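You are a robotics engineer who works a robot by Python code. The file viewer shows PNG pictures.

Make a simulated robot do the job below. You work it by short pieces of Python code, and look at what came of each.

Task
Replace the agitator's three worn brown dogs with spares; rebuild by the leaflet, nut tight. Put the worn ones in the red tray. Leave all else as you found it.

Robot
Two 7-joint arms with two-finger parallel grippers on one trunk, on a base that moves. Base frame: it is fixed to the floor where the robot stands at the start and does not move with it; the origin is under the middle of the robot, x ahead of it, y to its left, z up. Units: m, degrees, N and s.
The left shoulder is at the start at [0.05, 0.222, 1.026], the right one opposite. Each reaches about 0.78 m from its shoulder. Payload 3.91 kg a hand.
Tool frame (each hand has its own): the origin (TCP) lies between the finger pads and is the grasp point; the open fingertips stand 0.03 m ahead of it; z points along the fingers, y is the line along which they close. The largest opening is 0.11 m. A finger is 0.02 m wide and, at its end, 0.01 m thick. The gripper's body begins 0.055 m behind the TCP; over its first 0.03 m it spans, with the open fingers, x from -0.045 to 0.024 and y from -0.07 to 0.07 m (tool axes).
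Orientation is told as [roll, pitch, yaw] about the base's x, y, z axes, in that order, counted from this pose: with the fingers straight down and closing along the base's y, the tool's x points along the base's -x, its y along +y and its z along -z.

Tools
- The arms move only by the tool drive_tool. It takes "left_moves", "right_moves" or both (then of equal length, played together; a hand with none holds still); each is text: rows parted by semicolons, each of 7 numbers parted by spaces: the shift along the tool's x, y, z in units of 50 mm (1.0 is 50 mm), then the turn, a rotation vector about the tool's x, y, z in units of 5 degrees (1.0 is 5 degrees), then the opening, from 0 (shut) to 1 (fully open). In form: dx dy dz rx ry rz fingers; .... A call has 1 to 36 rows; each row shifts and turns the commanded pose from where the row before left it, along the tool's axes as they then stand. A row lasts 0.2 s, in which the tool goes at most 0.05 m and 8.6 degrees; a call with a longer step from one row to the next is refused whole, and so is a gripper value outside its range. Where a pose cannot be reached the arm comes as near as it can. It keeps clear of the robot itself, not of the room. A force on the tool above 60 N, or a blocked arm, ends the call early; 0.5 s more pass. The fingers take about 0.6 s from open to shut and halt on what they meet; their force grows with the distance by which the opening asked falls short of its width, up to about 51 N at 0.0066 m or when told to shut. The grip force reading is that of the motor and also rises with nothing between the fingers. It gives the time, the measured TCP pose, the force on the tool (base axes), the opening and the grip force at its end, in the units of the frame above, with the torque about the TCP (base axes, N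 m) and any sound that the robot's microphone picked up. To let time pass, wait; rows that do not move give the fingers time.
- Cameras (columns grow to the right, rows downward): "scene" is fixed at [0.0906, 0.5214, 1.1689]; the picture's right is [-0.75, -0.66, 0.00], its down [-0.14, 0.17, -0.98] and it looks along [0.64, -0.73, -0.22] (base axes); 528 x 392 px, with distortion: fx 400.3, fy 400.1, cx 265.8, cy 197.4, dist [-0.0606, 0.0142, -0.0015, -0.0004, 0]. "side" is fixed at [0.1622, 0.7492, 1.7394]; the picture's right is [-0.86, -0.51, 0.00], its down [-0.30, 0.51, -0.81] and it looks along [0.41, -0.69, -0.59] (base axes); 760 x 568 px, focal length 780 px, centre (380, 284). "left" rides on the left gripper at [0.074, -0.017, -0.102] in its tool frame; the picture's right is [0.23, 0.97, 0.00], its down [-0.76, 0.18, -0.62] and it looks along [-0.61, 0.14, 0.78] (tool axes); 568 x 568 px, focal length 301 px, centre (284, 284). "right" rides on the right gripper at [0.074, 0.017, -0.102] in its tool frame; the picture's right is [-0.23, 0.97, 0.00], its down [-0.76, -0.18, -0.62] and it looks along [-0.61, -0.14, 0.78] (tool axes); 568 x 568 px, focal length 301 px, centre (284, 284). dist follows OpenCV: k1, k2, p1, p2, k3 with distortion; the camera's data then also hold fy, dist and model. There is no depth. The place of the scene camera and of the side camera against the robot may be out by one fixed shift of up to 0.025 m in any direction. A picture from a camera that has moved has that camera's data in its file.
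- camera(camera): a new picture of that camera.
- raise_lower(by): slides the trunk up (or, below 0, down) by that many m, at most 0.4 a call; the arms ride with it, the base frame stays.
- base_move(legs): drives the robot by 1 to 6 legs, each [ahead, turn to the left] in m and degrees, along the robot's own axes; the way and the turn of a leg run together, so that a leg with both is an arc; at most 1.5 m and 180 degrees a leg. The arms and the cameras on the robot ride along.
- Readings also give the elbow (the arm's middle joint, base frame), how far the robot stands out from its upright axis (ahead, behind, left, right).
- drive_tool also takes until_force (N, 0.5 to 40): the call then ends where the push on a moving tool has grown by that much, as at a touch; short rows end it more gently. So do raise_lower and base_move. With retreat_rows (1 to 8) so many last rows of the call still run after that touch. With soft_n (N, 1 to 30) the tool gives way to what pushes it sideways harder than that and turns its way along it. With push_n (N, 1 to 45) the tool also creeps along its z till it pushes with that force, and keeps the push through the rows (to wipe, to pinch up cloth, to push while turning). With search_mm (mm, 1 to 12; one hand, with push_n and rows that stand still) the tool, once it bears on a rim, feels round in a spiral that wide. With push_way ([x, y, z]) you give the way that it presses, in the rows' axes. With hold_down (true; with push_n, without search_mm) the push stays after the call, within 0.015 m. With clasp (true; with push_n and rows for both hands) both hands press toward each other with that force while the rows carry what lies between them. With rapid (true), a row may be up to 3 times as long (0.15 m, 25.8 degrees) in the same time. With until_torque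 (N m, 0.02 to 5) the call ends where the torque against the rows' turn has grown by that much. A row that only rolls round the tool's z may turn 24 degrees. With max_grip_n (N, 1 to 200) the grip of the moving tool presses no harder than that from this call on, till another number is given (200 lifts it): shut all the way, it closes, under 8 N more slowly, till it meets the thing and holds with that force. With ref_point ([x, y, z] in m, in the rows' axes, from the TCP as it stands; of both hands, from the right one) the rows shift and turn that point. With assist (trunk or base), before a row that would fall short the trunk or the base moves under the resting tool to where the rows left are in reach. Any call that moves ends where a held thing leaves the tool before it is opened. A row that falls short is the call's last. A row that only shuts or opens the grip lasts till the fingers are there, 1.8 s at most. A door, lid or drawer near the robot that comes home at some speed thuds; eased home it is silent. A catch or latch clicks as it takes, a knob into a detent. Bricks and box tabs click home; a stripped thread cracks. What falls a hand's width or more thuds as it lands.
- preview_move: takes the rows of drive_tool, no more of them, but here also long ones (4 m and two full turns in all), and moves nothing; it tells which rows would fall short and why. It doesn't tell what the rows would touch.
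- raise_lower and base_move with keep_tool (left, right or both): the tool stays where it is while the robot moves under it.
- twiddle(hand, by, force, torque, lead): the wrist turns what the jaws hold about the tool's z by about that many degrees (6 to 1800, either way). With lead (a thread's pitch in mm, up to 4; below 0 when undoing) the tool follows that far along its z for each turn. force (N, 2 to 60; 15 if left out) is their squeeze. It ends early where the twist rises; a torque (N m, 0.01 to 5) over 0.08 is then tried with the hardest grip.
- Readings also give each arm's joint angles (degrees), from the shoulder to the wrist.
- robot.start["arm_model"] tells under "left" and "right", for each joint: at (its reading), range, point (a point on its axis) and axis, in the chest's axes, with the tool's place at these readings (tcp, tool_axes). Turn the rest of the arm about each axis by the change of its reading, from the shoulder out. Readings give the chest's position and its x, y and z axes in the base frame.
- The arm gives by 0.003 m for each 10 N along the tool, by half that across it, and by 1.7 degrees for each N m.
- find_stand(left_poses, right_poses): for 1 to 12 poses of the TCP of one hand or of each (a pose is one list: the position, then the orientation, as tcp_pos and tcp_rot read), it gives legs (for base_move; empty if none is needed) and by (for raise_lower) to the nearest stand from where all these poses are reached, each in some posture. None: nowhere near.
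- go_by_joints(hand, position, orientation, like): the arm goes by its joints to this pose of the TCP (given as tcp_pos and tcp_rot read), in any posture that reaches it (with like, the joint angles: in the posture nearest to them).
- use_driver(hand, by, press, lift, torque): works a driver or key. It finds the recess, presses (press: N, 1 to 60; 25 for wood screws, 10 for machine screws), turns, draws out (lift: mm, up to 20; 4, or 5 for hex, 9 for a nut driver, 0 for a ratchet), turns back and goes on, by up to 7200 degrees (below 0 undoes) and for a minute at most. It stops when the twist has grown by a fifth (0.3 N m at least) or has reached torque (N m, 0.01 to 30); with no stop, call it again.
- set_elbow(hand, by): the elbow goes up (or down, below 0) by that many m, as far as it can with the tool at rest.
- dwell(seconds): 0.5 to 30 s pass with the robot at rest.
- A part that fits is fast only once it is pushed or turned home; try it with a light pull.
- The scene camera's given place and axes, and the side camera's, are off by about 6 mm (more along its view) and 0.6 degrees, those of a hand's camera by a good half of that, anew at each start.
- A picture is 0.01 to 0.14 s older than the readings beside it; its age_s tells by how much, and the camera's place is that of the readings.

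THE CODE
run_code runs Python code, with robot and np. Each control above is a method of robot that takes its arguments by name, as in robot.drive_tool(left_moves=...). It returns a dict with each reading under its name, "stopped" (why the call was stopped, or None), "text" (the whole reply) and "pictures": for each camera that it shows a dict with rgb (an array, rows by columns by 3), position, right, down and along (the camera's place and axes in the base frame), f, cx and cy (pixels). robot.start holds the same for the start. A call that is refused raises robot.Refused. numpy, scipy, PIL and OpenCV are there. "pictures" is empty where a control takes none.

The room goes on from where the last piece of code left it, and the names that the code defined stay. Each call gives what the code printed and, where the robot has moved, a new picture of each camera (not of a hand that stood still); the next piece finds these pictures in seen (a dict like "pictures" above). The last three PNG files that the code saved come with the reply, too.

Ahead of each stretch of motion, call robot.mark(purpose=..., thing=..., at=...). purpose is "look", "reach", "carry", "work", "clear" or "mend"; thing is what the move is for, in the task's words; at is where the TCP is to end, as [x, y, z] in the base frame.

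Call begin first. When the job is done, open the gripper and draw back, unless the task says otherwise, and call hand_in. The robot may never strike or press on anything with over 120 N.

Request:
begin()

```text
The code runs in /workdir/runs/start0.
time: 0.0
left_tcp_pos: [0.3393, 0.037, 1.2464]
left_tcp_rot: [0.0, 0.0, 0.0]
left_contact_force: [-0.5, -0.4, 0.0]
left_moment: [-0.01, -0.03, 0.02]
left_gripper_width: 0.1099
left_grasp_force: 0.1
left_joint angles: [157.3, 4.5, -116.0, 56.2, -24.7, 115.2, -129.2]
left_elbow: [0.1716, 0.2267, 1.3003]
right_tcp_pos: [0.3375, -0.2225, 1.1902]
right_tcp_rot: [0.0, -0.1, -0.2]
right_contact_force: [0.0, -1.5, 0.3]
right_moment: [-0.02, -0.04, 0.01]
right_gripper_width: 0.1103
right_grasp_force: 0.0
right_joint angles: [-12.0, 146.4, 47.3, 85.8, 146.8, -108.4, 37.0]
right_elbow: [0.1178, -0.3769, 1.271]
trunk travel left (down, up): [-0.268, 0.215]
robot x, y, heading: [0.0036, 0.0035, -0.1]
stands out: [0.387, 0.293, 0.302, 0.449]
chest position: [0.0003, 0.0012, 1.0255]
chest axes: [[1.0, 0.0, 0.0], [0.0, 1.0, 0.0], [0.0, 0.0, 1.0]]
at 0 s; pictures: scene, right, left, side
```

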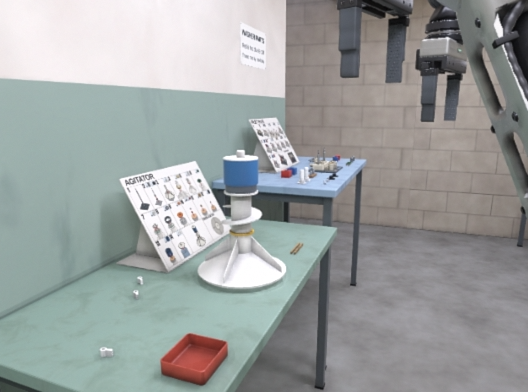

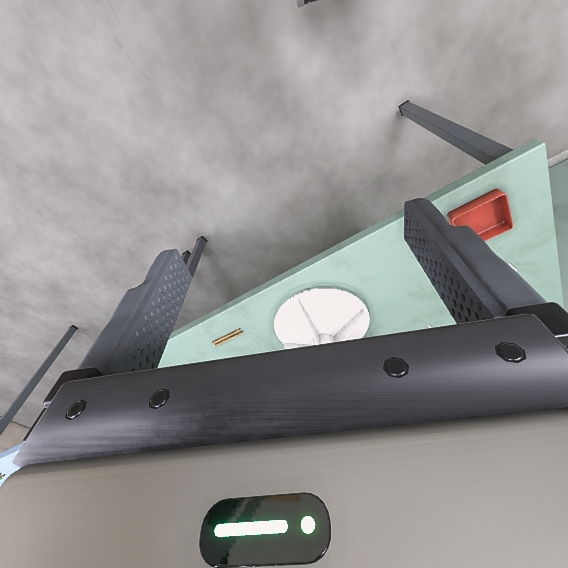

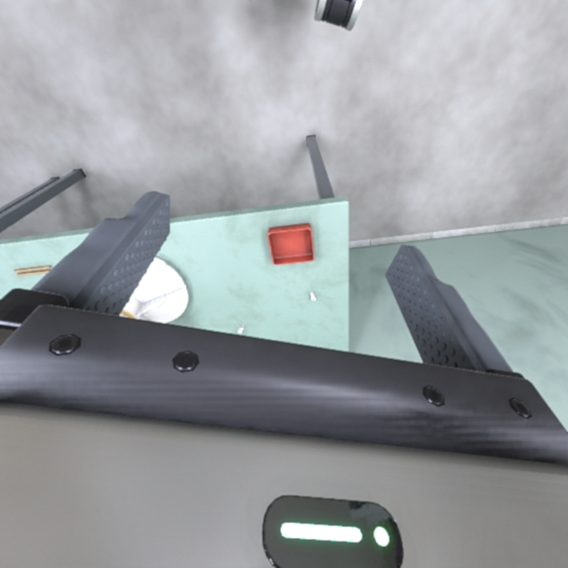

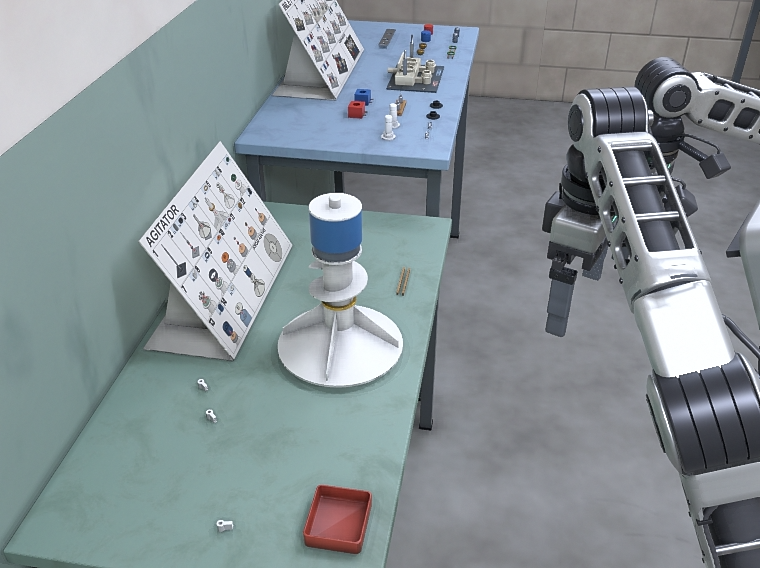

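```python
import numpy as np, cv2
from PIL import Image
print(robot.start.keys())
P=robot.start['pictures']
for k,v in P.items():
    print(k,{a:(b if a!='rgb' else b.shape) for a,b in v.items()})
print(robot.start['arm_model'])
def crop(p,box,s,name):
    im=Image.fromarray(p['rgb']).crop(box)
    im=im.resize((int(im.width*s),int(im.height*s)),Image.LANCZOS); im.save(name); return im
crop(P['side'],(130,130,430,400),4,'a.png')
crop(P['scene'],(100,130,320,310),5,'b.png')
print([m for m in dir(robot) if not m.startswith('_')])
```

```text
dict_keys(['stopped', 'text', 'time', 'left_tcp_pos', 'left_tcp_rot', 'left_contact_force', 'left_moment', 'left_gripper_width', 'left_grasp_force', 'left_joint angles', 'left_elbow', 'right_tcp_pos', 'right_tcp_rot', 'right_contact_force', 'right_moment', 'right_gripper_width', 'right_grasp_force', 'right_joint angles', 'right_elbow', 'trunk travel left (down, up)', 'robot x, y, heading', 'stands out', 'chest position', 'chest axes', 'pictures', 'arm_model'])
scene {'position': array([0.0906, 0.5214, 1.1689]), 'right': array([-0.7534, -0.6576,  0.    ]), 'down': array([-0.1442,  0.1652, -0.9757]), 'along': array([ 0.6416, -0.735 , -0.2192]), 'f': 400.3, 'cx': 265.8, 'cy': 197.4, 'fy': 400.1, 'dist': array([-0.0606,  0.0142, -0.0015, -0.0004,  0.    ]), 'model': 'radial', 'age_s': 0.041, 'rgb': (392, 528, 3)}
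right {'position': array([ 0.2633, -0.2045,  1.2926]), 'right': array([0.2284, 0.9736, 0.001 ]), 'down': array([ 0.7603, -0.179 ,  0.6244]), 'along': array([ 0.608 , -0.1419, -0.7811]), 'f': 300.8, 'cx': 284.0, 'cy': 284.0, 'age_s': 0.023, 'rgb': (568, 568, 3)}
left {'position': array([0.2663, 0.0201, 1.3488]), 'right': array([-2.272e-01,  9.738e-01, -4.000e-04]), 'down': array([0.7615, 0.178 , 0.6233]), 'along': array([ 0.607 ,  0.1412, -0.7821]), 'f': 300.8, 'cx': 284.0, 'cy': 284.0, 'age_s': 0.031, 'rgb': (568, 568, 3)}
side {'position': array([0.1622, 0.7492, 1.7394]), 'right': array([-0.8595, -0.5111,  0.    ]), 'down': array([-0.3031,  0.5096, -0.8052]), 'along': array([ 0.4116, -0.6921, -0.593 ]), 'f': 780.3, 'cx': 380.0, 'cy': 284.0, 'age_s': 0.017, 'rgb': (568, 760, 3)}
{'left': {'at': [157.33, 4.51, -115.97, 56.18, -24.72, 115.16, -129.2], 'range': [[-66.0, 170.0], [-23.0, 147.0], [-147.0, 147.0], [2.0, 144.0], [-164.0, 164.0], [-115.0, 115.0], [-172.0, 172.0]], 'point': [[0.05, 0.1578, 0.0], [0.05, 0.2222, 0.0], [0.0843, 0.2293, 0.0821], [0.173, 0.2277, 0.2717], [0.2273, 0.1744, 0.3274], [0.3393, 0.0372, 0.4108], [0.3394, 0.0372, 0.3558]], 'axis': [[0.0, -1.0, 0.0], [-0.9228, 0.0, 0.3854], [-0.3842, -0.0787, -0.9199], [0.8163, 0.4366, -0.3783], [-0.5722, 0.7008, -0.426], [0.7746, 0.6325, 0.0], [-0.0006, 0.0007, 1.0]], 'slides': [False, False, False, False, False, False, False], 'tcp': [0.3395, 0.0371, 0.2208], 'tool_axes': [[-1.0, -0.0006, -0.0006], [-0.0006, 1.0, -0.0007], [0.0006, -0.0007, -1.0]]}, 'right': {'at': [-11.98, 146.43, 47.35, 85.76, 146.8, -108.42, 37.04], 'range': [[-66.0, 170.0], [-23.0, 147.0], [-147.0, 147.0], [2.0, 144.0], [-164.0, 164.0], [-115.0, 115.0], [-172.0, 172.0]], 'point': [[0.05, -0.1578, 0.0], [0.05, -0.2222, 0.0], [0.0654, -0.2716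, 0.0728], [0.1164, -0.3745, 0.2477], [0.1886, -0.3339, 0.2928], [0.337, -0.2222, 0.3548], [0.3371, -0.2222, 0.2998]], 'axis': [[0.0, -1.0, 0.0], [-0.9782, 0.0, 0.2076], [0.1729, -0.5529, 0.8151], [-0.6417, 0.5646, 0.5191], [0.7579, 0.5703, 0.3167], [0.6012, -0.7991, 0.0003], [0.0007, 0.0002, -1.0]], 'slides': [False, False, False, False, False, False, False], 'tcp': [0.3372, -0.2222, 0.1648], 'tool_axes': [[-1.0, 0.0016, -0.0007], [0.0016, 1.0, 0.0002], [0.0007, 0.0002, -1.0]]}}
['Refused', 'start']
at 0 s; pictures: a.png, b.png
```

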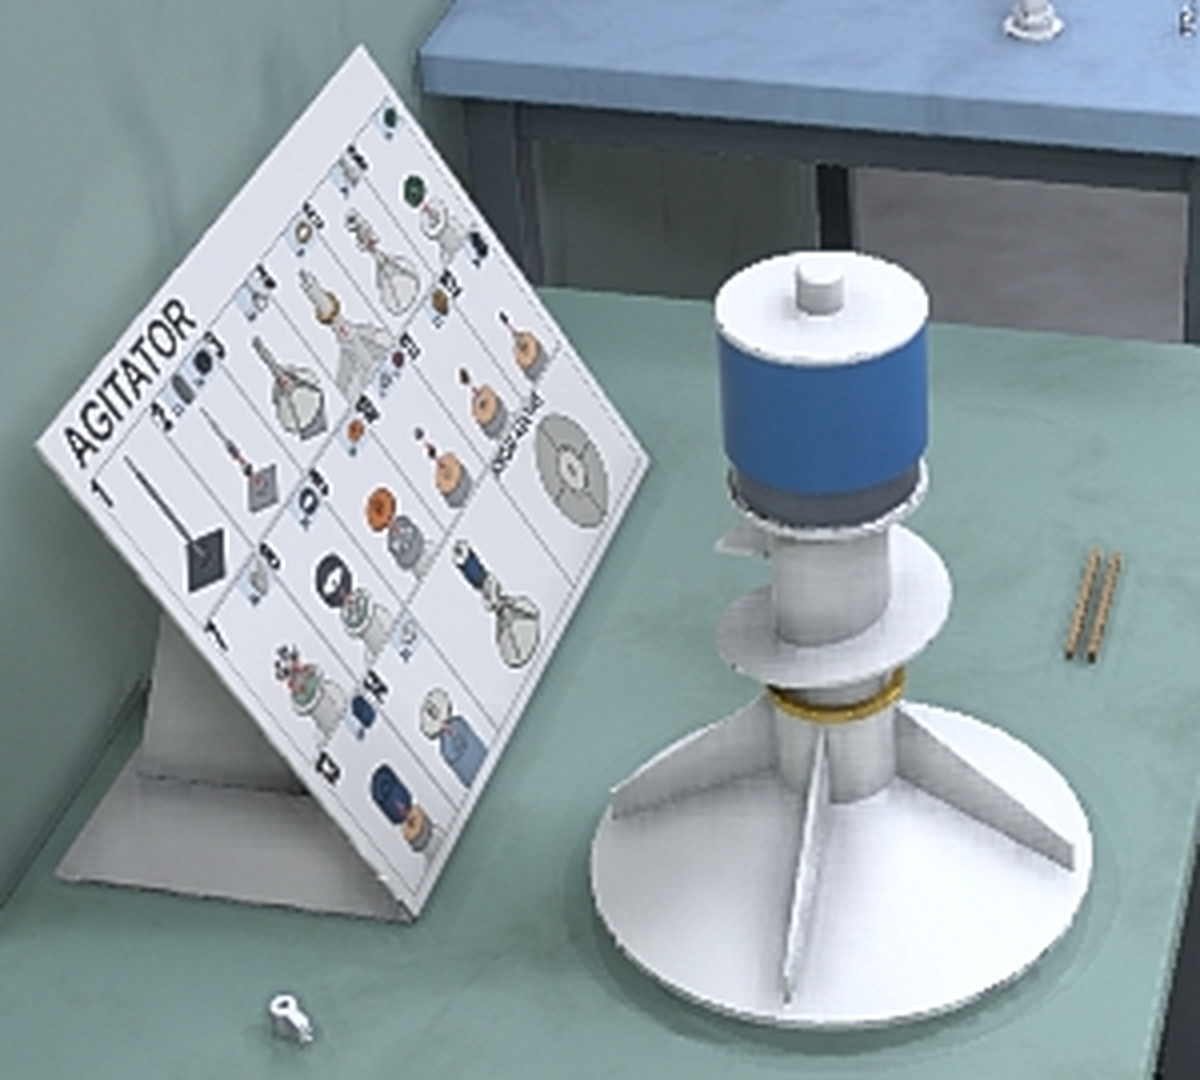

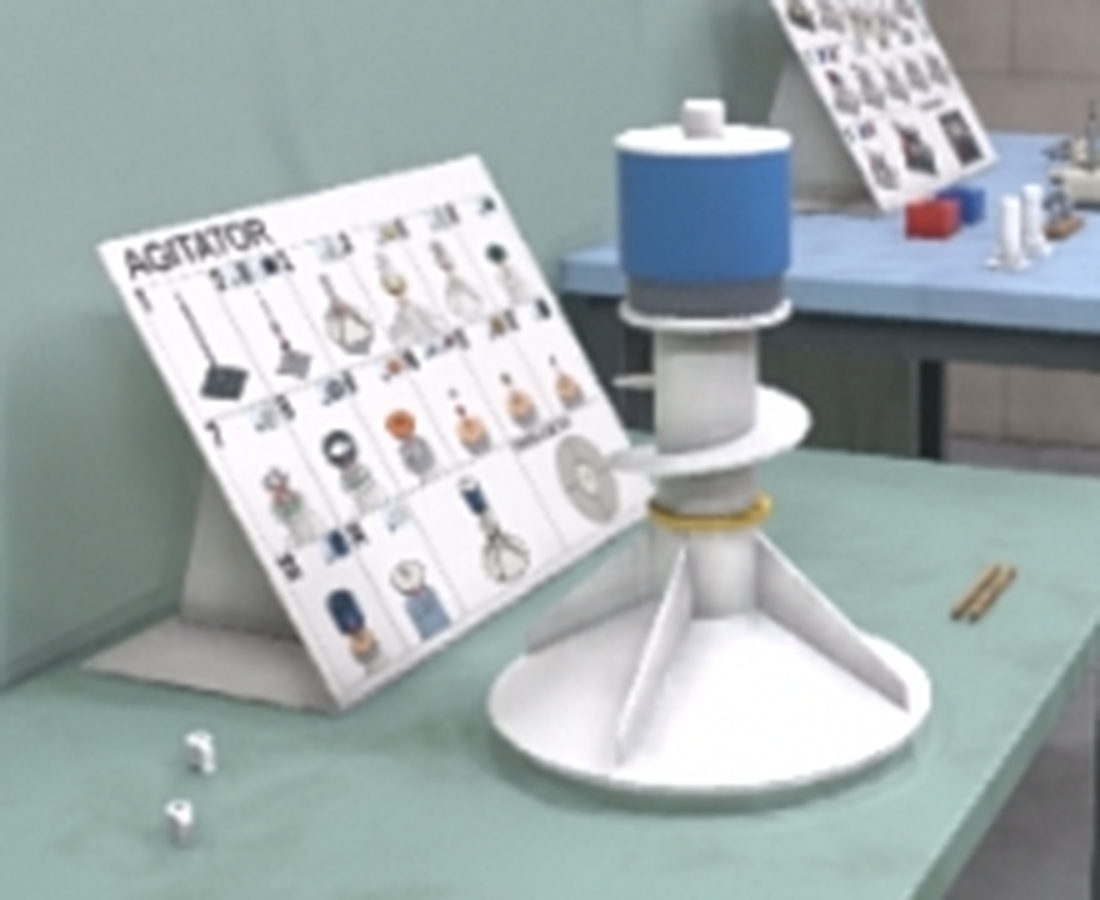

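```python
from scipy.spatial.transform import Rotation as Rot
def ray(p,u,v):
    f=p['f']; fy=p.get('fy',f)
    if 'dist' in p:
        K=np.array([[f,0,p['cx']],[0,fy,p['cy']],[0,0,1]])
        x,y=cv2.undistortPoints(np.array([[[u,v]]],float),K,np.array(p['dist']))[0,0]
    else: x,y=(u-p['cx'])/f,(v-p['cy'])/fy
    d=np.array(p['along'])+x*np.array(p['right'])+y*np.array(p['down'])
    return np.array(p['position'],float),d/np.linalg.norm(d)
def proj(p,X):
    X=np.atleast_2d(np.array(X,float))-p['position']
    x=X@p['right']/(X@p['along']); y=X@p['down']/(X@p['along'])
    if 'dist' in p:
        k1,k2,p1,p2,k3=p['dist']; r=x*x+y*y; s=1+k1*r+k2*r*r+k3*r**3
        x,y=x*s+2*p1*x*y+p2*(r+2*x*x), y*s+p1*(r+2*y*y)+2*p2*x*y
    return np.squeeze(np.stack([p['cx']+p['f']*x,p['cy']+p.get('fy',p['f'])*y],-1))
def tri(*obs):
    A=np.zeros((3,3));b=np.zeros(3);rs=[]
    for p,u,v in obs:
        o,d=ray(p,u,v);M=np.eye(3)-np.outer(d,d);A+=M;b+=M@o;rs.append((o,M))
    X=np.linalg.solve(A,b)
    return X.round(4),[round(float(np.linalg.norm(M@(X-o))),4) for o,M in rs]
def onz(p,u,v,z):
    o,d=ray(p,u,v);return (o+d*(z-o[2])/d[2]).round(4)
S,C,L,R=P['side'],P['scene'],P['left'],P['right']
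sa=lambda u,v:(S,130+u/4,130+v/4); sc=lambda u,v:(C,100+u/5,130+v/5)
print('knob',tri(sa(820,266),sc(704,103)))
print('leaf TL',tri(sa(36,444),sc(97,245)))
print('leaf TR',tri(sa(361,44),sc(476,154)))
print('leaf BL',tri(sa(415,918),sc(340,711)))
print('leaf BR',tri(sa(650,460),sc(655,510)))
print('spare1',tri((S,202,384),(C,140,280)))
print('spare2',tri((S,211,415),(C,136,294),(L,241,330)))
print('spare3',tri((S,224,525),(C,106,352),(L,312,296)))
print('tray',tri((S,338,518),(C,195,357),(L,291,244)))
print('sticks',tri((S,403,281),(C,297,249),(L,33,270),(R,227,337)))
print('table corner',tri((S,451,218),(C,337,228)))
print('base centre',tri((S,340,345),(C,242,270)))
print('ring',tri(sa(836,690),sc(710,508)))
crop(S,(170,360,400,568),5,'a.png')
crop(L,(200,200,360,360),6,'b.png')
```

```text
knob (array([ 0.8329, -0.2275,  1.0581]), [0.0011, 0.0011])
leaf TL (array([ 1.1324, -0.0395,  0.9723]), [0.002, 0.002])
leaf TR (array([ 1.2663, -0.4222,  0.9747]), [0.0019, 0.0019])
leaf BL (array([ 0.9923, -0.0884,  0.7143]), [0.0016, 0.0016])
leaf BR (array([ 1.1338, -0.4759,  0.7129]), [0.0008, 0.0008])
spare1 (array([ 0.9965, -0.0011,  0.7183]), [0.0017, 0.0017])
spare2 (array([0.9399, 0.0474, 0.7186]), [0.0093, 0.0048, 0.0135])
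spare3 (array([0.768 , 0.2182, 0.7141]), [0.0081, 0.0039, 0.0115])
tray (array([0.6177, 0.1209, 0.7217]), [0.0075, 0.0031, 0.0099])
sticks (array([ 0.8571, -0.511 ,  0.7064]), [0.0152, 0.006, 0.0092, 0.0114])
table corner (array([ 0.8652, -0.7858,  0.7101]), [0.0019, 0.0019])
base centre (array([ 0.8299, -0.2216,  0.7245]), [0.0019, 0.0019])
ring (array([ 0.8215, -0.2136,  0.8404]), [0.0032, 0.0032])
at 0 s; pictures: a.png, b.png
```

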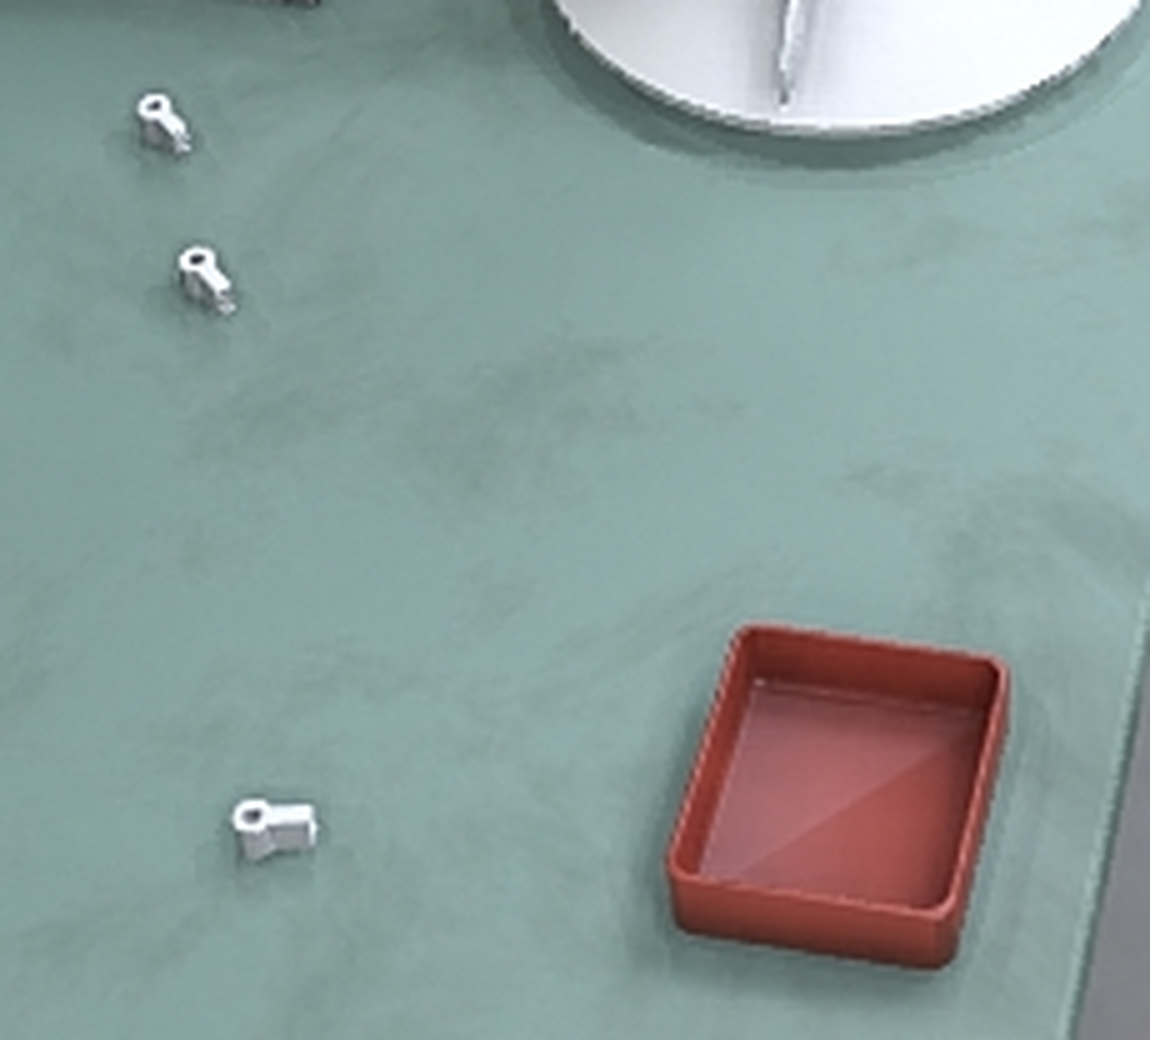

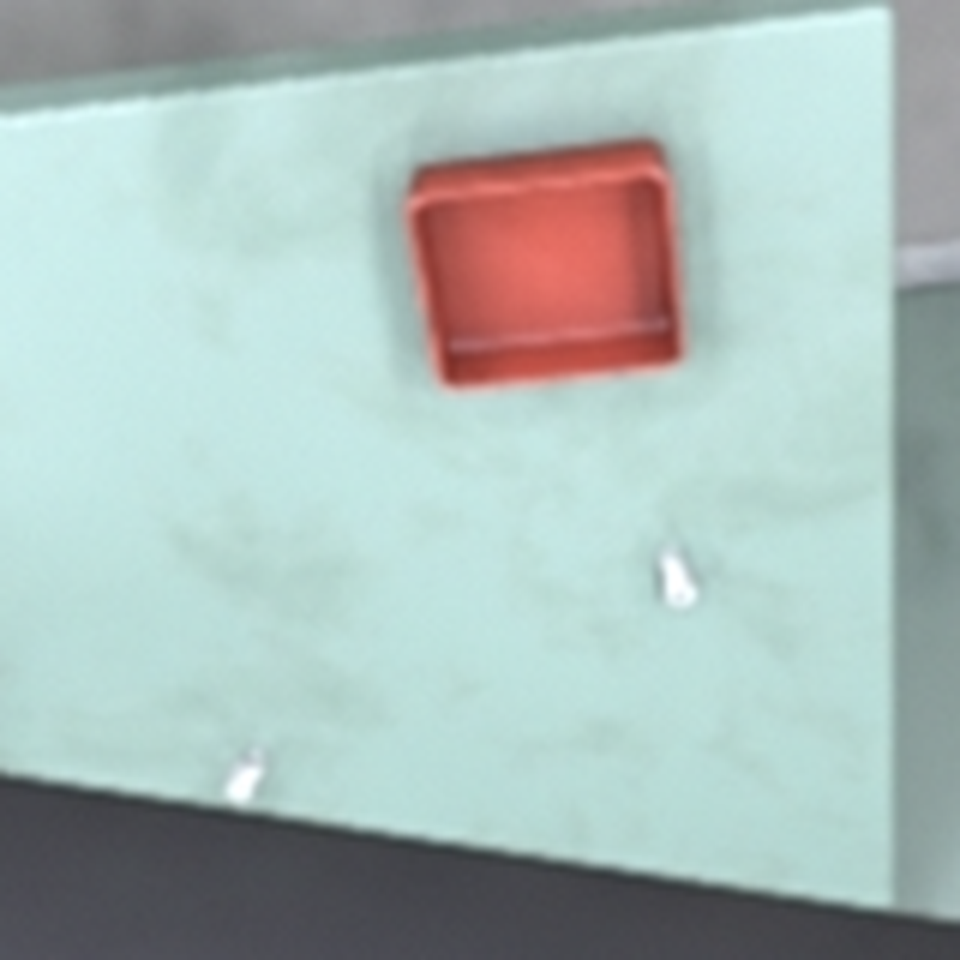

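```python
def rect(p,TL,TR,BL,W=1400,H=1000,interp=cv2.INTER_CUBIC):
    TL,TR,BL=map(np.array,(TL,TR,BL))
    u,v=np.meshgrid(np.linspace(0,1,W),np.linspace(0,1,H))
    X=TL+u[...,None]*(TR-TL)+v[...,None]*(BL-TL)
    q=proj(p,X.reshape(-1,3)).reshape(H,W,2).astype(np.float32)
    return cv2.remap(p['rgb'],q[...,0],q[...,1],interp)
TL,TR,BL=[1.1324,-0.0395,0.9723],[1.2663,-0.4222,0.9747],[0.9923,-0.0884,0.7143]
Image.fromarray(rect(S,TL,TR,BL)).save('a.png')
zt=0.708
for n,uv in dict(fr=(451,218),f2=(386,566),bl=(5,551),br=(265,203)).items(): print(n,onz(S,*uv,zt))
print(onz(L,349,201,zt),onz(L,349,345,zt),onz(L,0,243,zt))
print(onz(R,545,143,zt),onz(R,170,338,zt))
# top-down of table
def topview(p,c,half,z,N=900,ang=0):
    a=np.radians(ang);ex=np.array([np.cos(a),np.sin(a),0]);ey=np.array([-np.sin(a),np.cos(a),0])
    c=np.array([c[0],c[1],z])
    return rect(p,c+half*ex+half*ey,c+half*ex-half*ey,c-half*ex+half*ey,N,N)
Image.fromarray(topview(S,(0.9,-0.2),0.65,zt,1000)).save('b.png')
```

```text
fr [ 0.8677 -0.7868  0.708 ]
f2 [0.5069 0.152  0.708 ]
bl [1.0184 0.4261 0.708 ]
br [ 1.3157 -0.6067  0.708 ]
[0.4999 0.2233 0.708 ] [0.9624 0.399  0.708 ] [ 0.797  -0.5732  0.708 ]
[0.5084 0.2242 0.708 ] [ 0.8379 -0.6787  0.708 ]
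at 0 s; pictures: a.png, b.png
```

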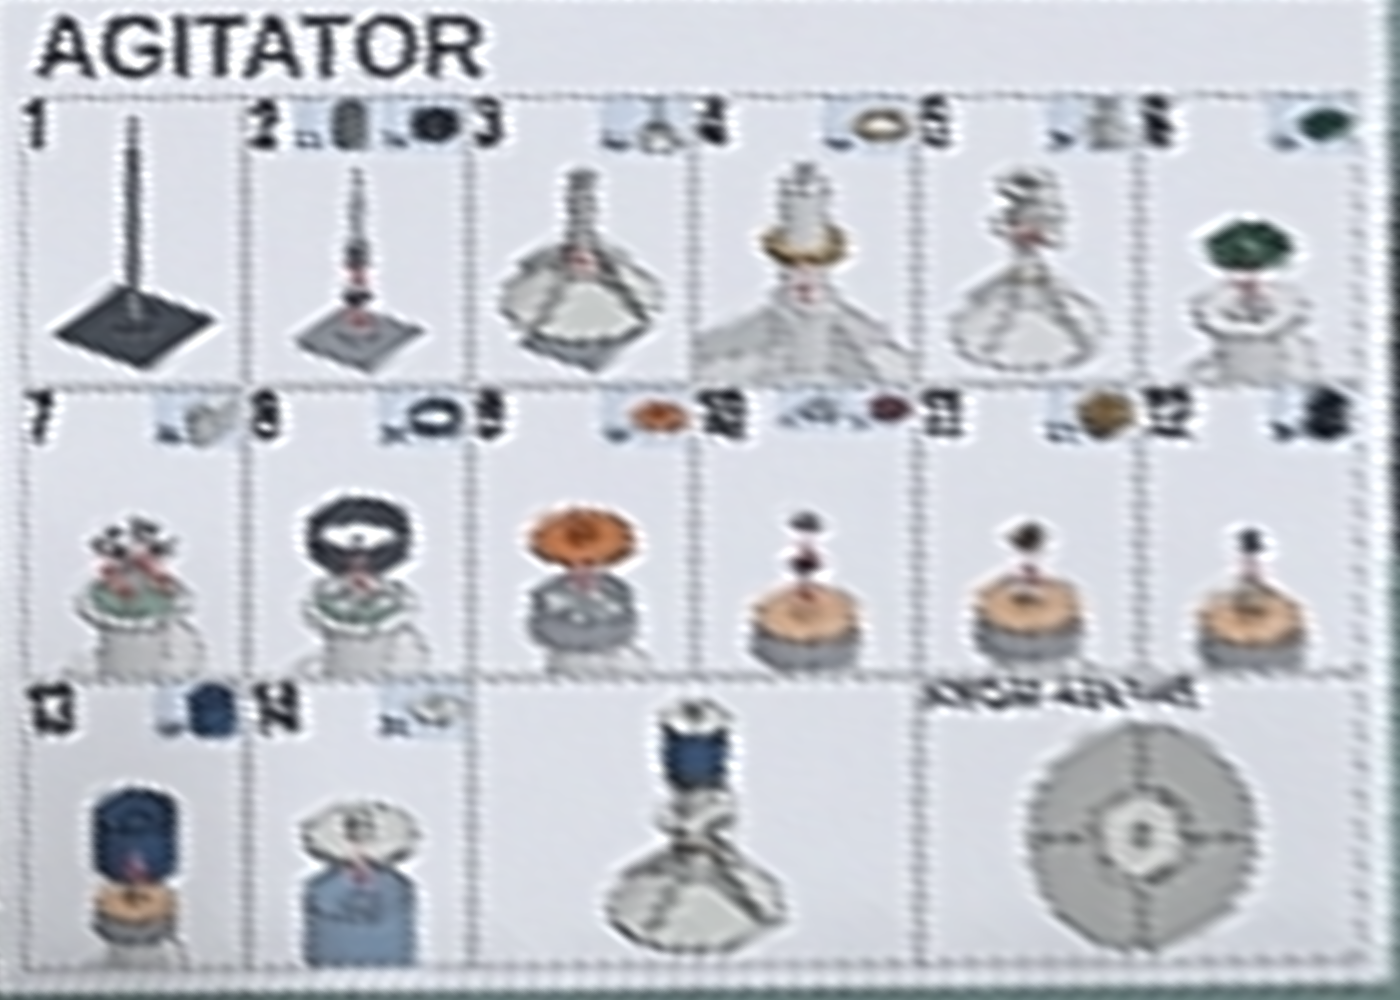

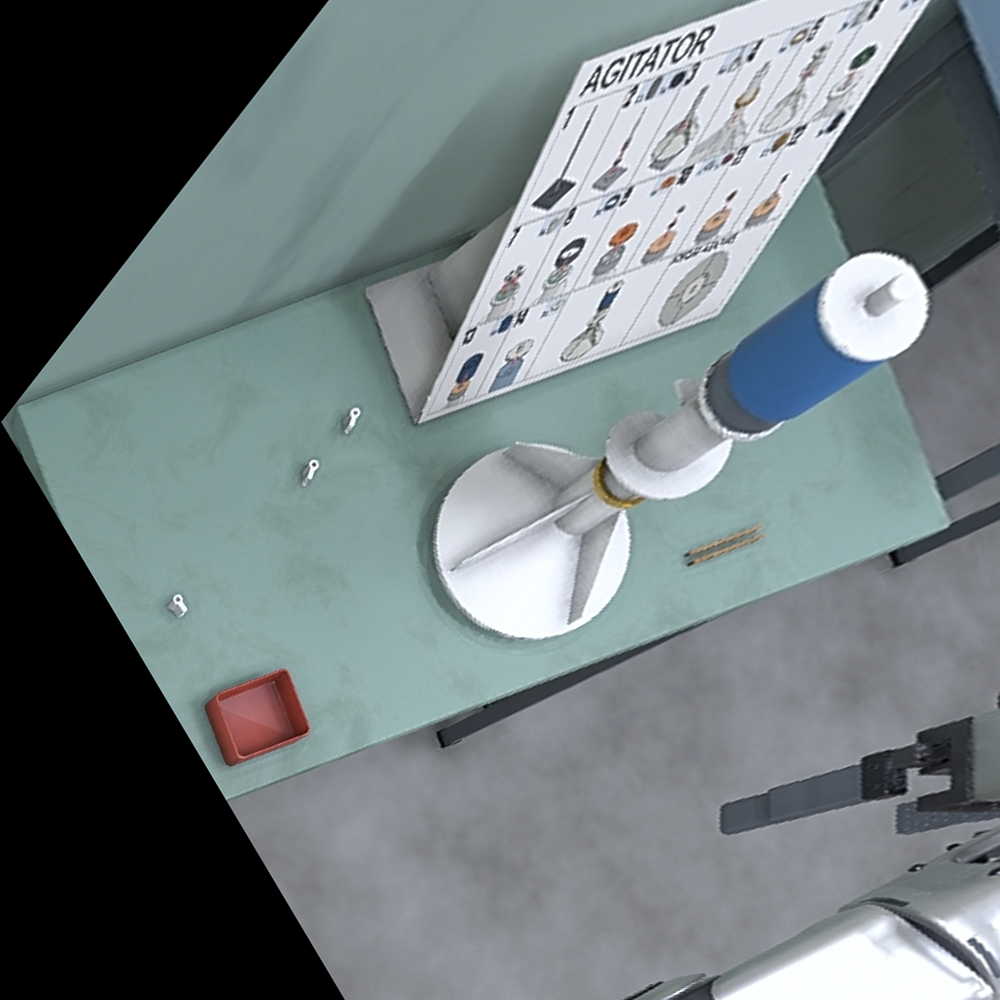

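```python
TH=20.7
ea=np.array([np.cos(np.radians(TH)),np.sin(np.radians(TH)),0]); el=np.array([-ea[1],ea[0],0]); ez=np.array([0,0,1.])
AX=np.array([0.83,-0.225,0])
def T(a,l,z): return AX+a*ea+l*el+z*ez
def toT(X): X=np.array(X,float)-AX; return np.array([X@ea,X@el,X[2]]).round(4)
def pose(X,r): return [float(x) for x in X]+[float(x) for x in r]
lp=[pose(T(0.235,0.151,0.74),(0,0,TH)),pose(T(0.098,0.436,0.74),(0,0,TH)),pose(T(-0.076,0.398,0.76),(0,0,TH)),pose(T(0,0,0.98),(0,0,TH))]
rp=[pose(T(0,0,1.12),(0,0,TH)),pose(T(0,0,0.97),(0,0,TH)),pose(T(-0.076,-0.277,0.74),(0,0,TH)),pose(T(0.08,-0.4,0.74),(0,0,TH))]
print(robot.find_stand(left_poses=lp,right_poses=rp))
print(robot.find_stand(right_poses=rp))
print(robot.find_stand(left_poses=lp))
crop(S,(520,40,760,568),2,'a.png')
crop(R,(190,300,270,370),10,'b.png')
```

```text
{'stopped': None, 'text': 'legs: None\nby: None', 'legs': None, 'by': None, 'pictures': {}}
{'stopped': None, 'text': 'legs: [[0.0, -33.7], [0.5408, 0.0], [0.0, 63.7]]\nby: 0.0', 'legs': [[0.0, -33.7], [0.5408, 0.0], [0.0, 63.7]], 'by': 0.0, 'pictures': {}}
{'stopped': None, 'text': 'legs: [[0.0, -35.5], [0.6452, 0.0], [0.0, 35.5]]\nby: 0.0', 'legs': [[0.0, -35.5], [0.6452, 0.0], [0.0, 35.5]], 'by': 0.0, 'pictures': {}}
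at 0 s; pictures: scene, side, a.png, b.png
```

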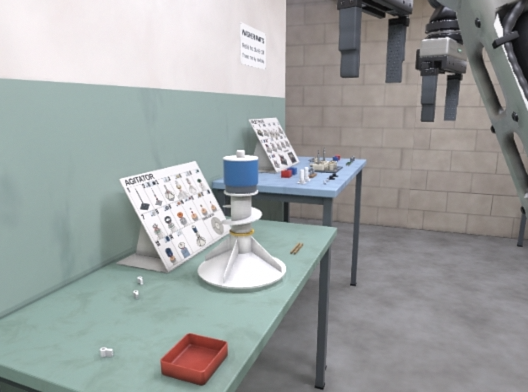

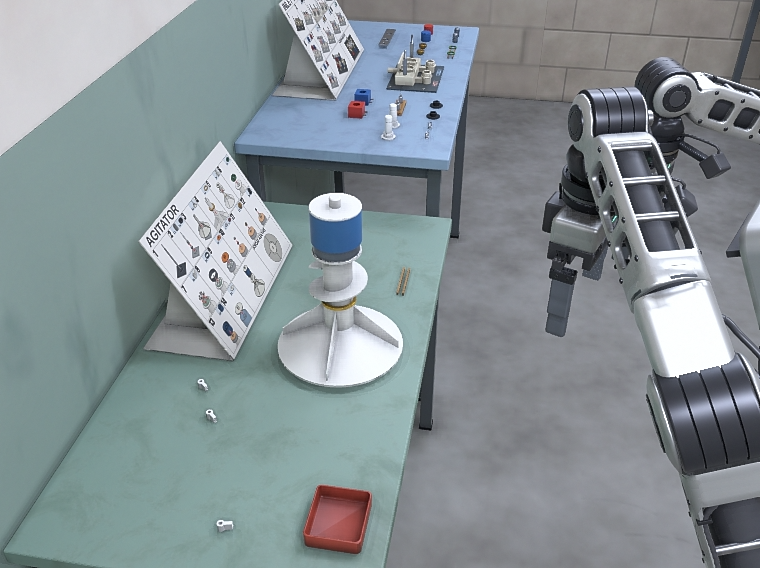

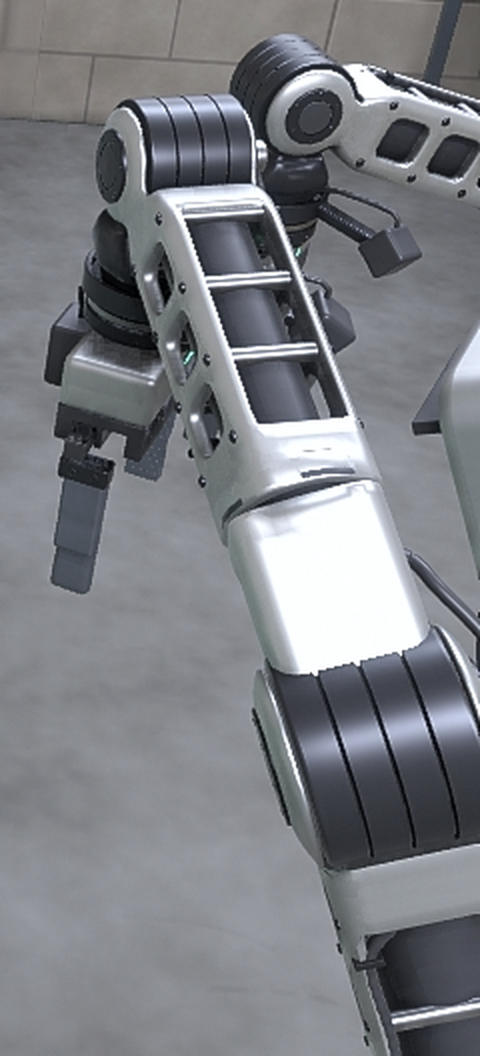

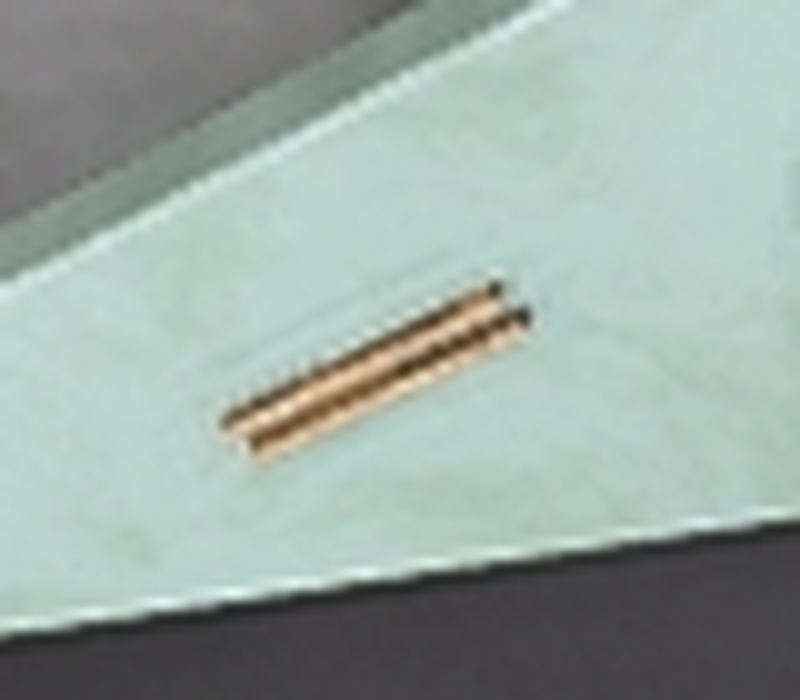

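```python
print(onz(L,340,12,0.05))
tgt=T(-0.53,0.0,0)
d=tgt[:2]-np.array([0.0036,0.0035]); h=np.degrees(np.arctan2(d[1],d[0])); print(tgt,h,np.linalg.norm(d))
robot.mark(purpose="reach",thing="agitator",at=[float(x) for x in T(-0.19,-0.222,1.19)])
r=robot.base_move(legs=[[0,float(h+0.1)],[float(np.linalg.norm(d)),0],[0,float(TH-h)]])
print(r['text'])
```

```text
[0.1467 0.176  0.05  ]
[ 0.33421466 -0.41234167  0.        ] -51.51356666559033 0.5312535628203385
time: 8.6
left_tcp_pos: [0.6322, -0.2528, 1.2463]
left_tcp_rot: [0.1, -0.1, 21.3]
left_contact_force: [0.7, 0.3, 0.0]
left_moment: [0.02, 0.03, 0.0]
left_gripper_width: 0.1099
left_grasp_force: 0.1
left_joint angles: [157.2, 4.5, -115.8, 56.2, -24.8, 115.2, -129.1]
left_elbow: [0.4091, -0.1356, 1.2948]
right_tcp_pos: [0.7241, -0.4938, 1.191]
right_tcp_rot: [0.1, 0.0, 21.0]
right_contact_force: [-0.1, 0.0, 0.1]
right_moment: [-0.01, -0.03, -0.03]
right_gripper_width: 0.1103
right_grasp_force: 0.1
right_joint angles: [-12.0, 146.5, 47.3, 85.7, 146.8, -108.4, 37.0]
right_elbow: [0.57, -0.7152, 1.2727]
trunk travel left (down, up): [-0.268, 0.215]
robot x, y, heading: [0.3287, -0.4067, 21.2]
stands out: [0.387, 0.293, 0.302, 0.449]
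chest position: [0.3308, -0.4084, 1.0262]
chest axes: [[0.9328, 0.3604, 0.0], [-0.3604, 0.9328, 0.0001], [0.0, -0.0001, 1.0]]
at 9 s; pictures: scene, right, left, side
```

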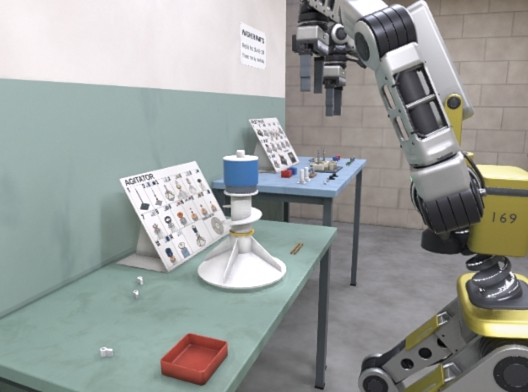

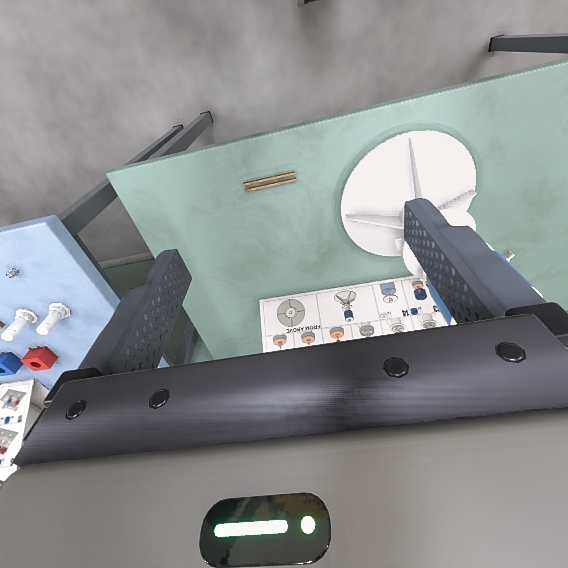

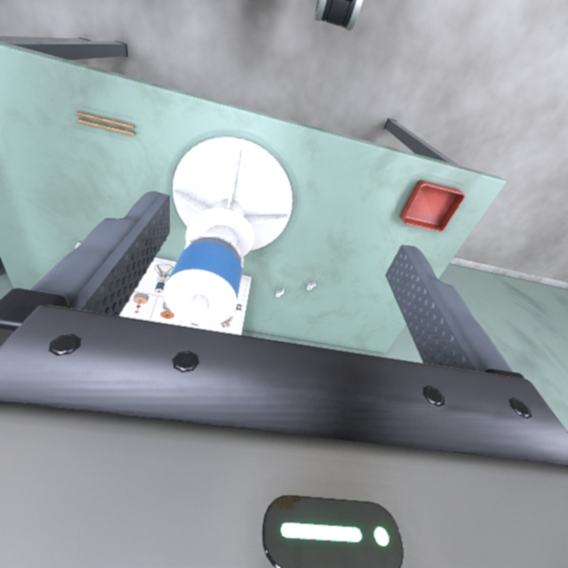

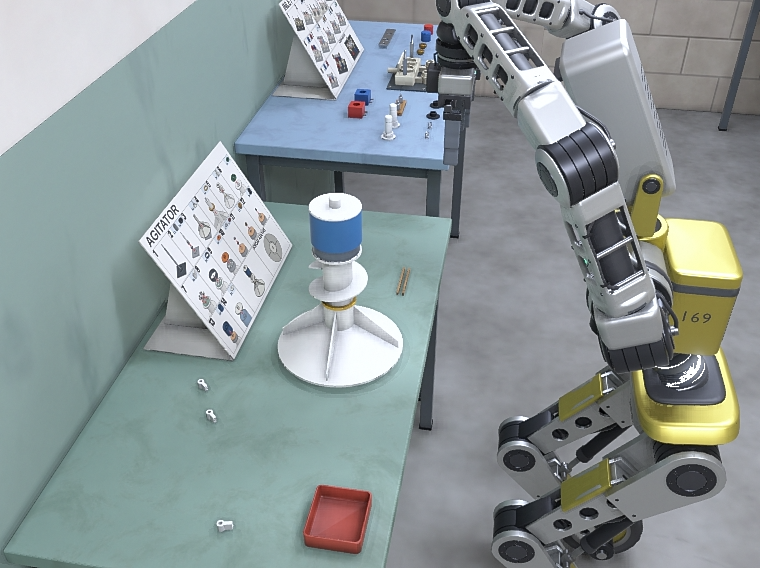

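```python
S,C,L,R=[seen[k] for k in ('side','scene','left','right')]
V1=dict(seen)
k,e=tri((S,516,552),(C,375,386)); print('lknee',toT(k),e)
k,e=tri((S,692,480),(C,515,372)); print('lhip',toT(k),e)
print('robot',toT([0.3287,-0.4067,0]))
crop(C,(300,150,528,392),4,'a.png')
crop(L,(150,120,330,340),5,'b.png')
crop(R,(230,150,530,360),4,'c.png')
```

```text
lknee [-0.3792  0.4428  0.7691] [0.0253, 0.0253]
lhip [-0.6455  0.2049  0.6925] [0.0024, 0.0024]
robot [-0.5332  0.0072  0.    ]
at 9 s; pictures: a.png, b.png, c.png
```

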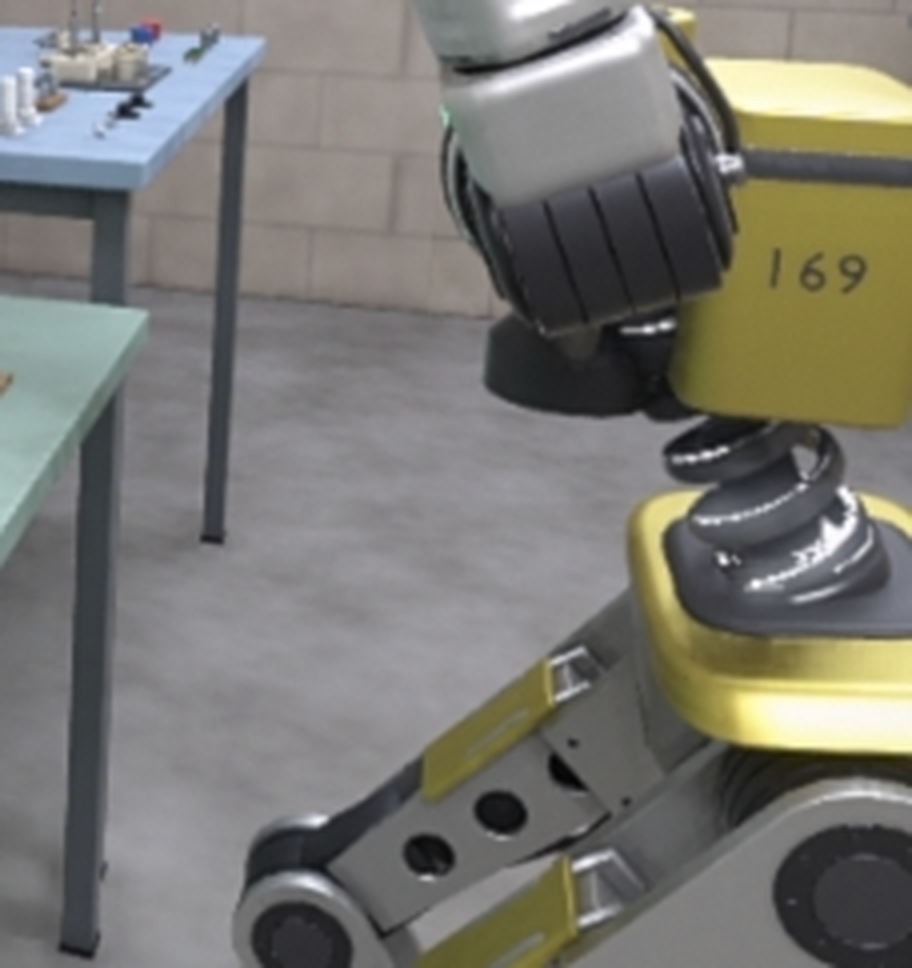

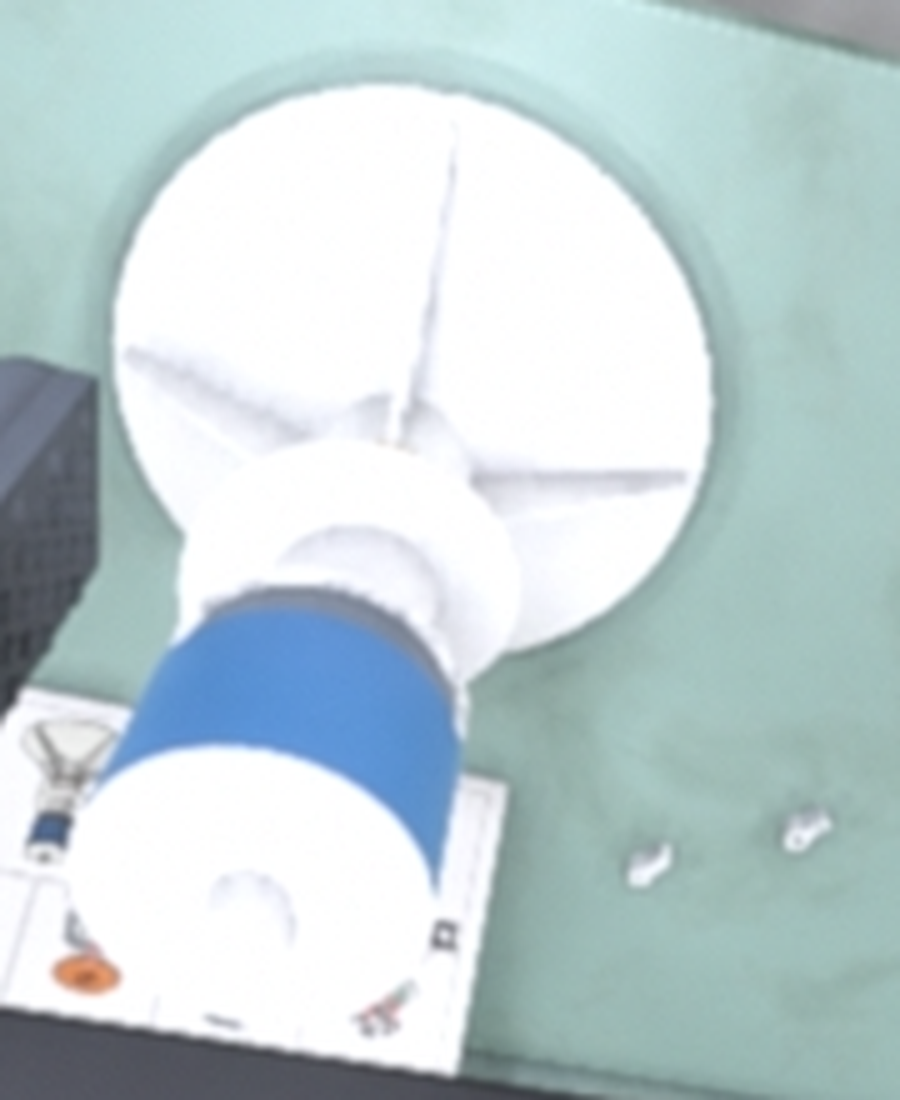

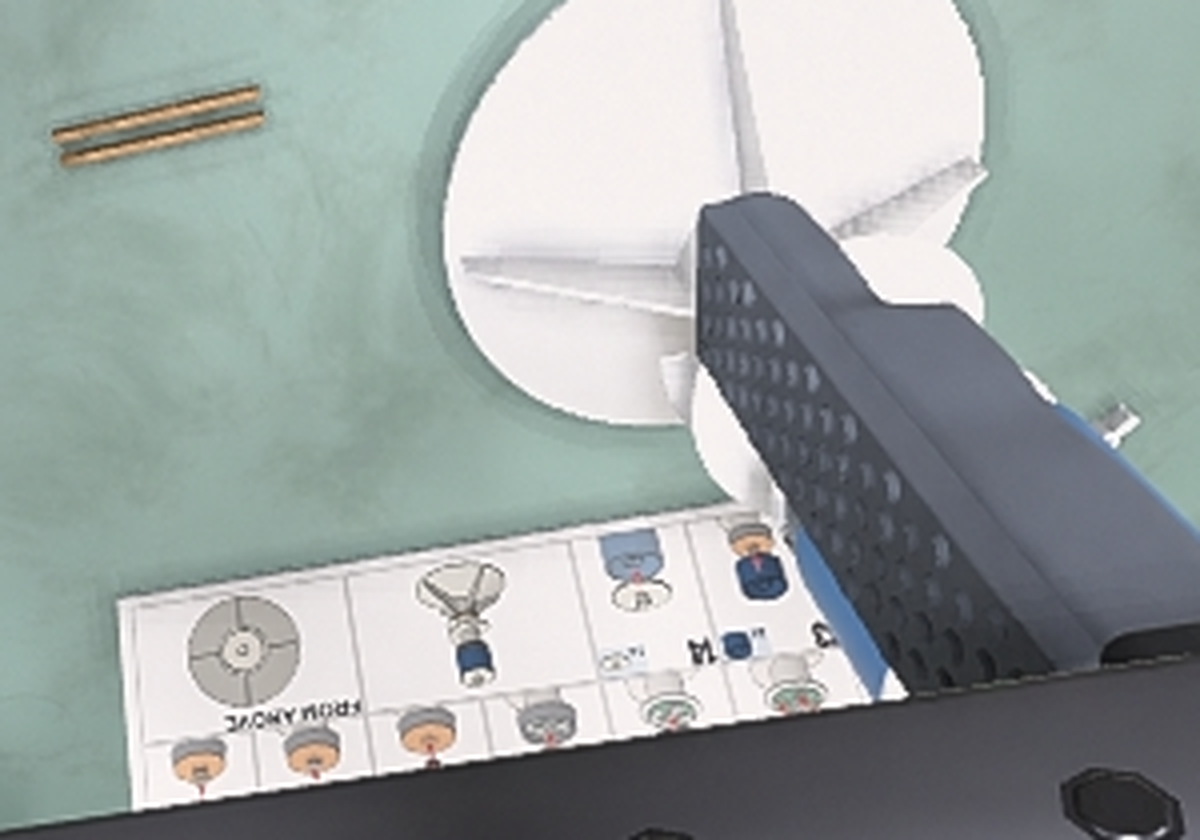

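```python
k,e=tri((S,519,459),(C,375,386)); print('rknee',toT(k),e)
k,e=tri((S,636,385),(C,458,280)); print('pelvis front',toT(k),e)
assert toT(tri((S,519,459),(C,375,386))[0])[2]<0.52
robot.mark(purpose="reach",thing="agitator",at=[float(x) for x in T(-0.04,0.04,1.246)])
r=robot.base_move(legs=[[0.155,0]])
print(r['text'])
```

```text
rknee [-0.3805 -0.0397  0.4147] [0.0005, 0.0005]
pelvis front [-0.5331  0.1453  0.8372] [0.0009, 0.0009]
time: 10.2
left_tcp_pos: [0.7784, -0.1953, 1.2465]
left_tcp_rot: [0.0, 0.0, 21.3]
left_contact_force: [-0.4, -0.3, -0.2]
left_moment: [-0.02, 0.02, 0.0]
left_gripper_width: 0.1099
left_grasp_force: 0.0
left_joint angles: [157.2, 4.5, -115.8, 56.2, -24.9, 115.2, -129.1]
left_elbow: [0.5541, -0.078, 1.2967]
right_tcp_pos: [0.8693, -0.4379, 1.1891]
right_tcp_rot: [0.0, 0.0, 21.1]
right_contact_force: [0.3, 0.6, 0.4]
right_moment: [-0.02, -0.03, 0.01]
right_gripper_width: 0.1103
right_grasp_force: 0.1
right_joint angles: [-12.0, 146.5, 47.3, 85.7, 146.8, -108.4, 37.0]
right_elbow: [0.7182, -0.6592, 1.2737]
trunk travel left (down, up): [-0.268, 0.215]
robot x, y, heading: [0.4748, -0.3542, 21.3]
stands out: [0.388, 0.293, 0.302, 0.449]
chest position: [0.4743, -0.3538, 1.0256]
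chest axes: [[0.9322, 0.362, -0.0004], [-0.362, 0.9322, 0.0], [0.0004, 0.0001, 1.0]]
at 10 s; pictures: scene, right, left, side
```

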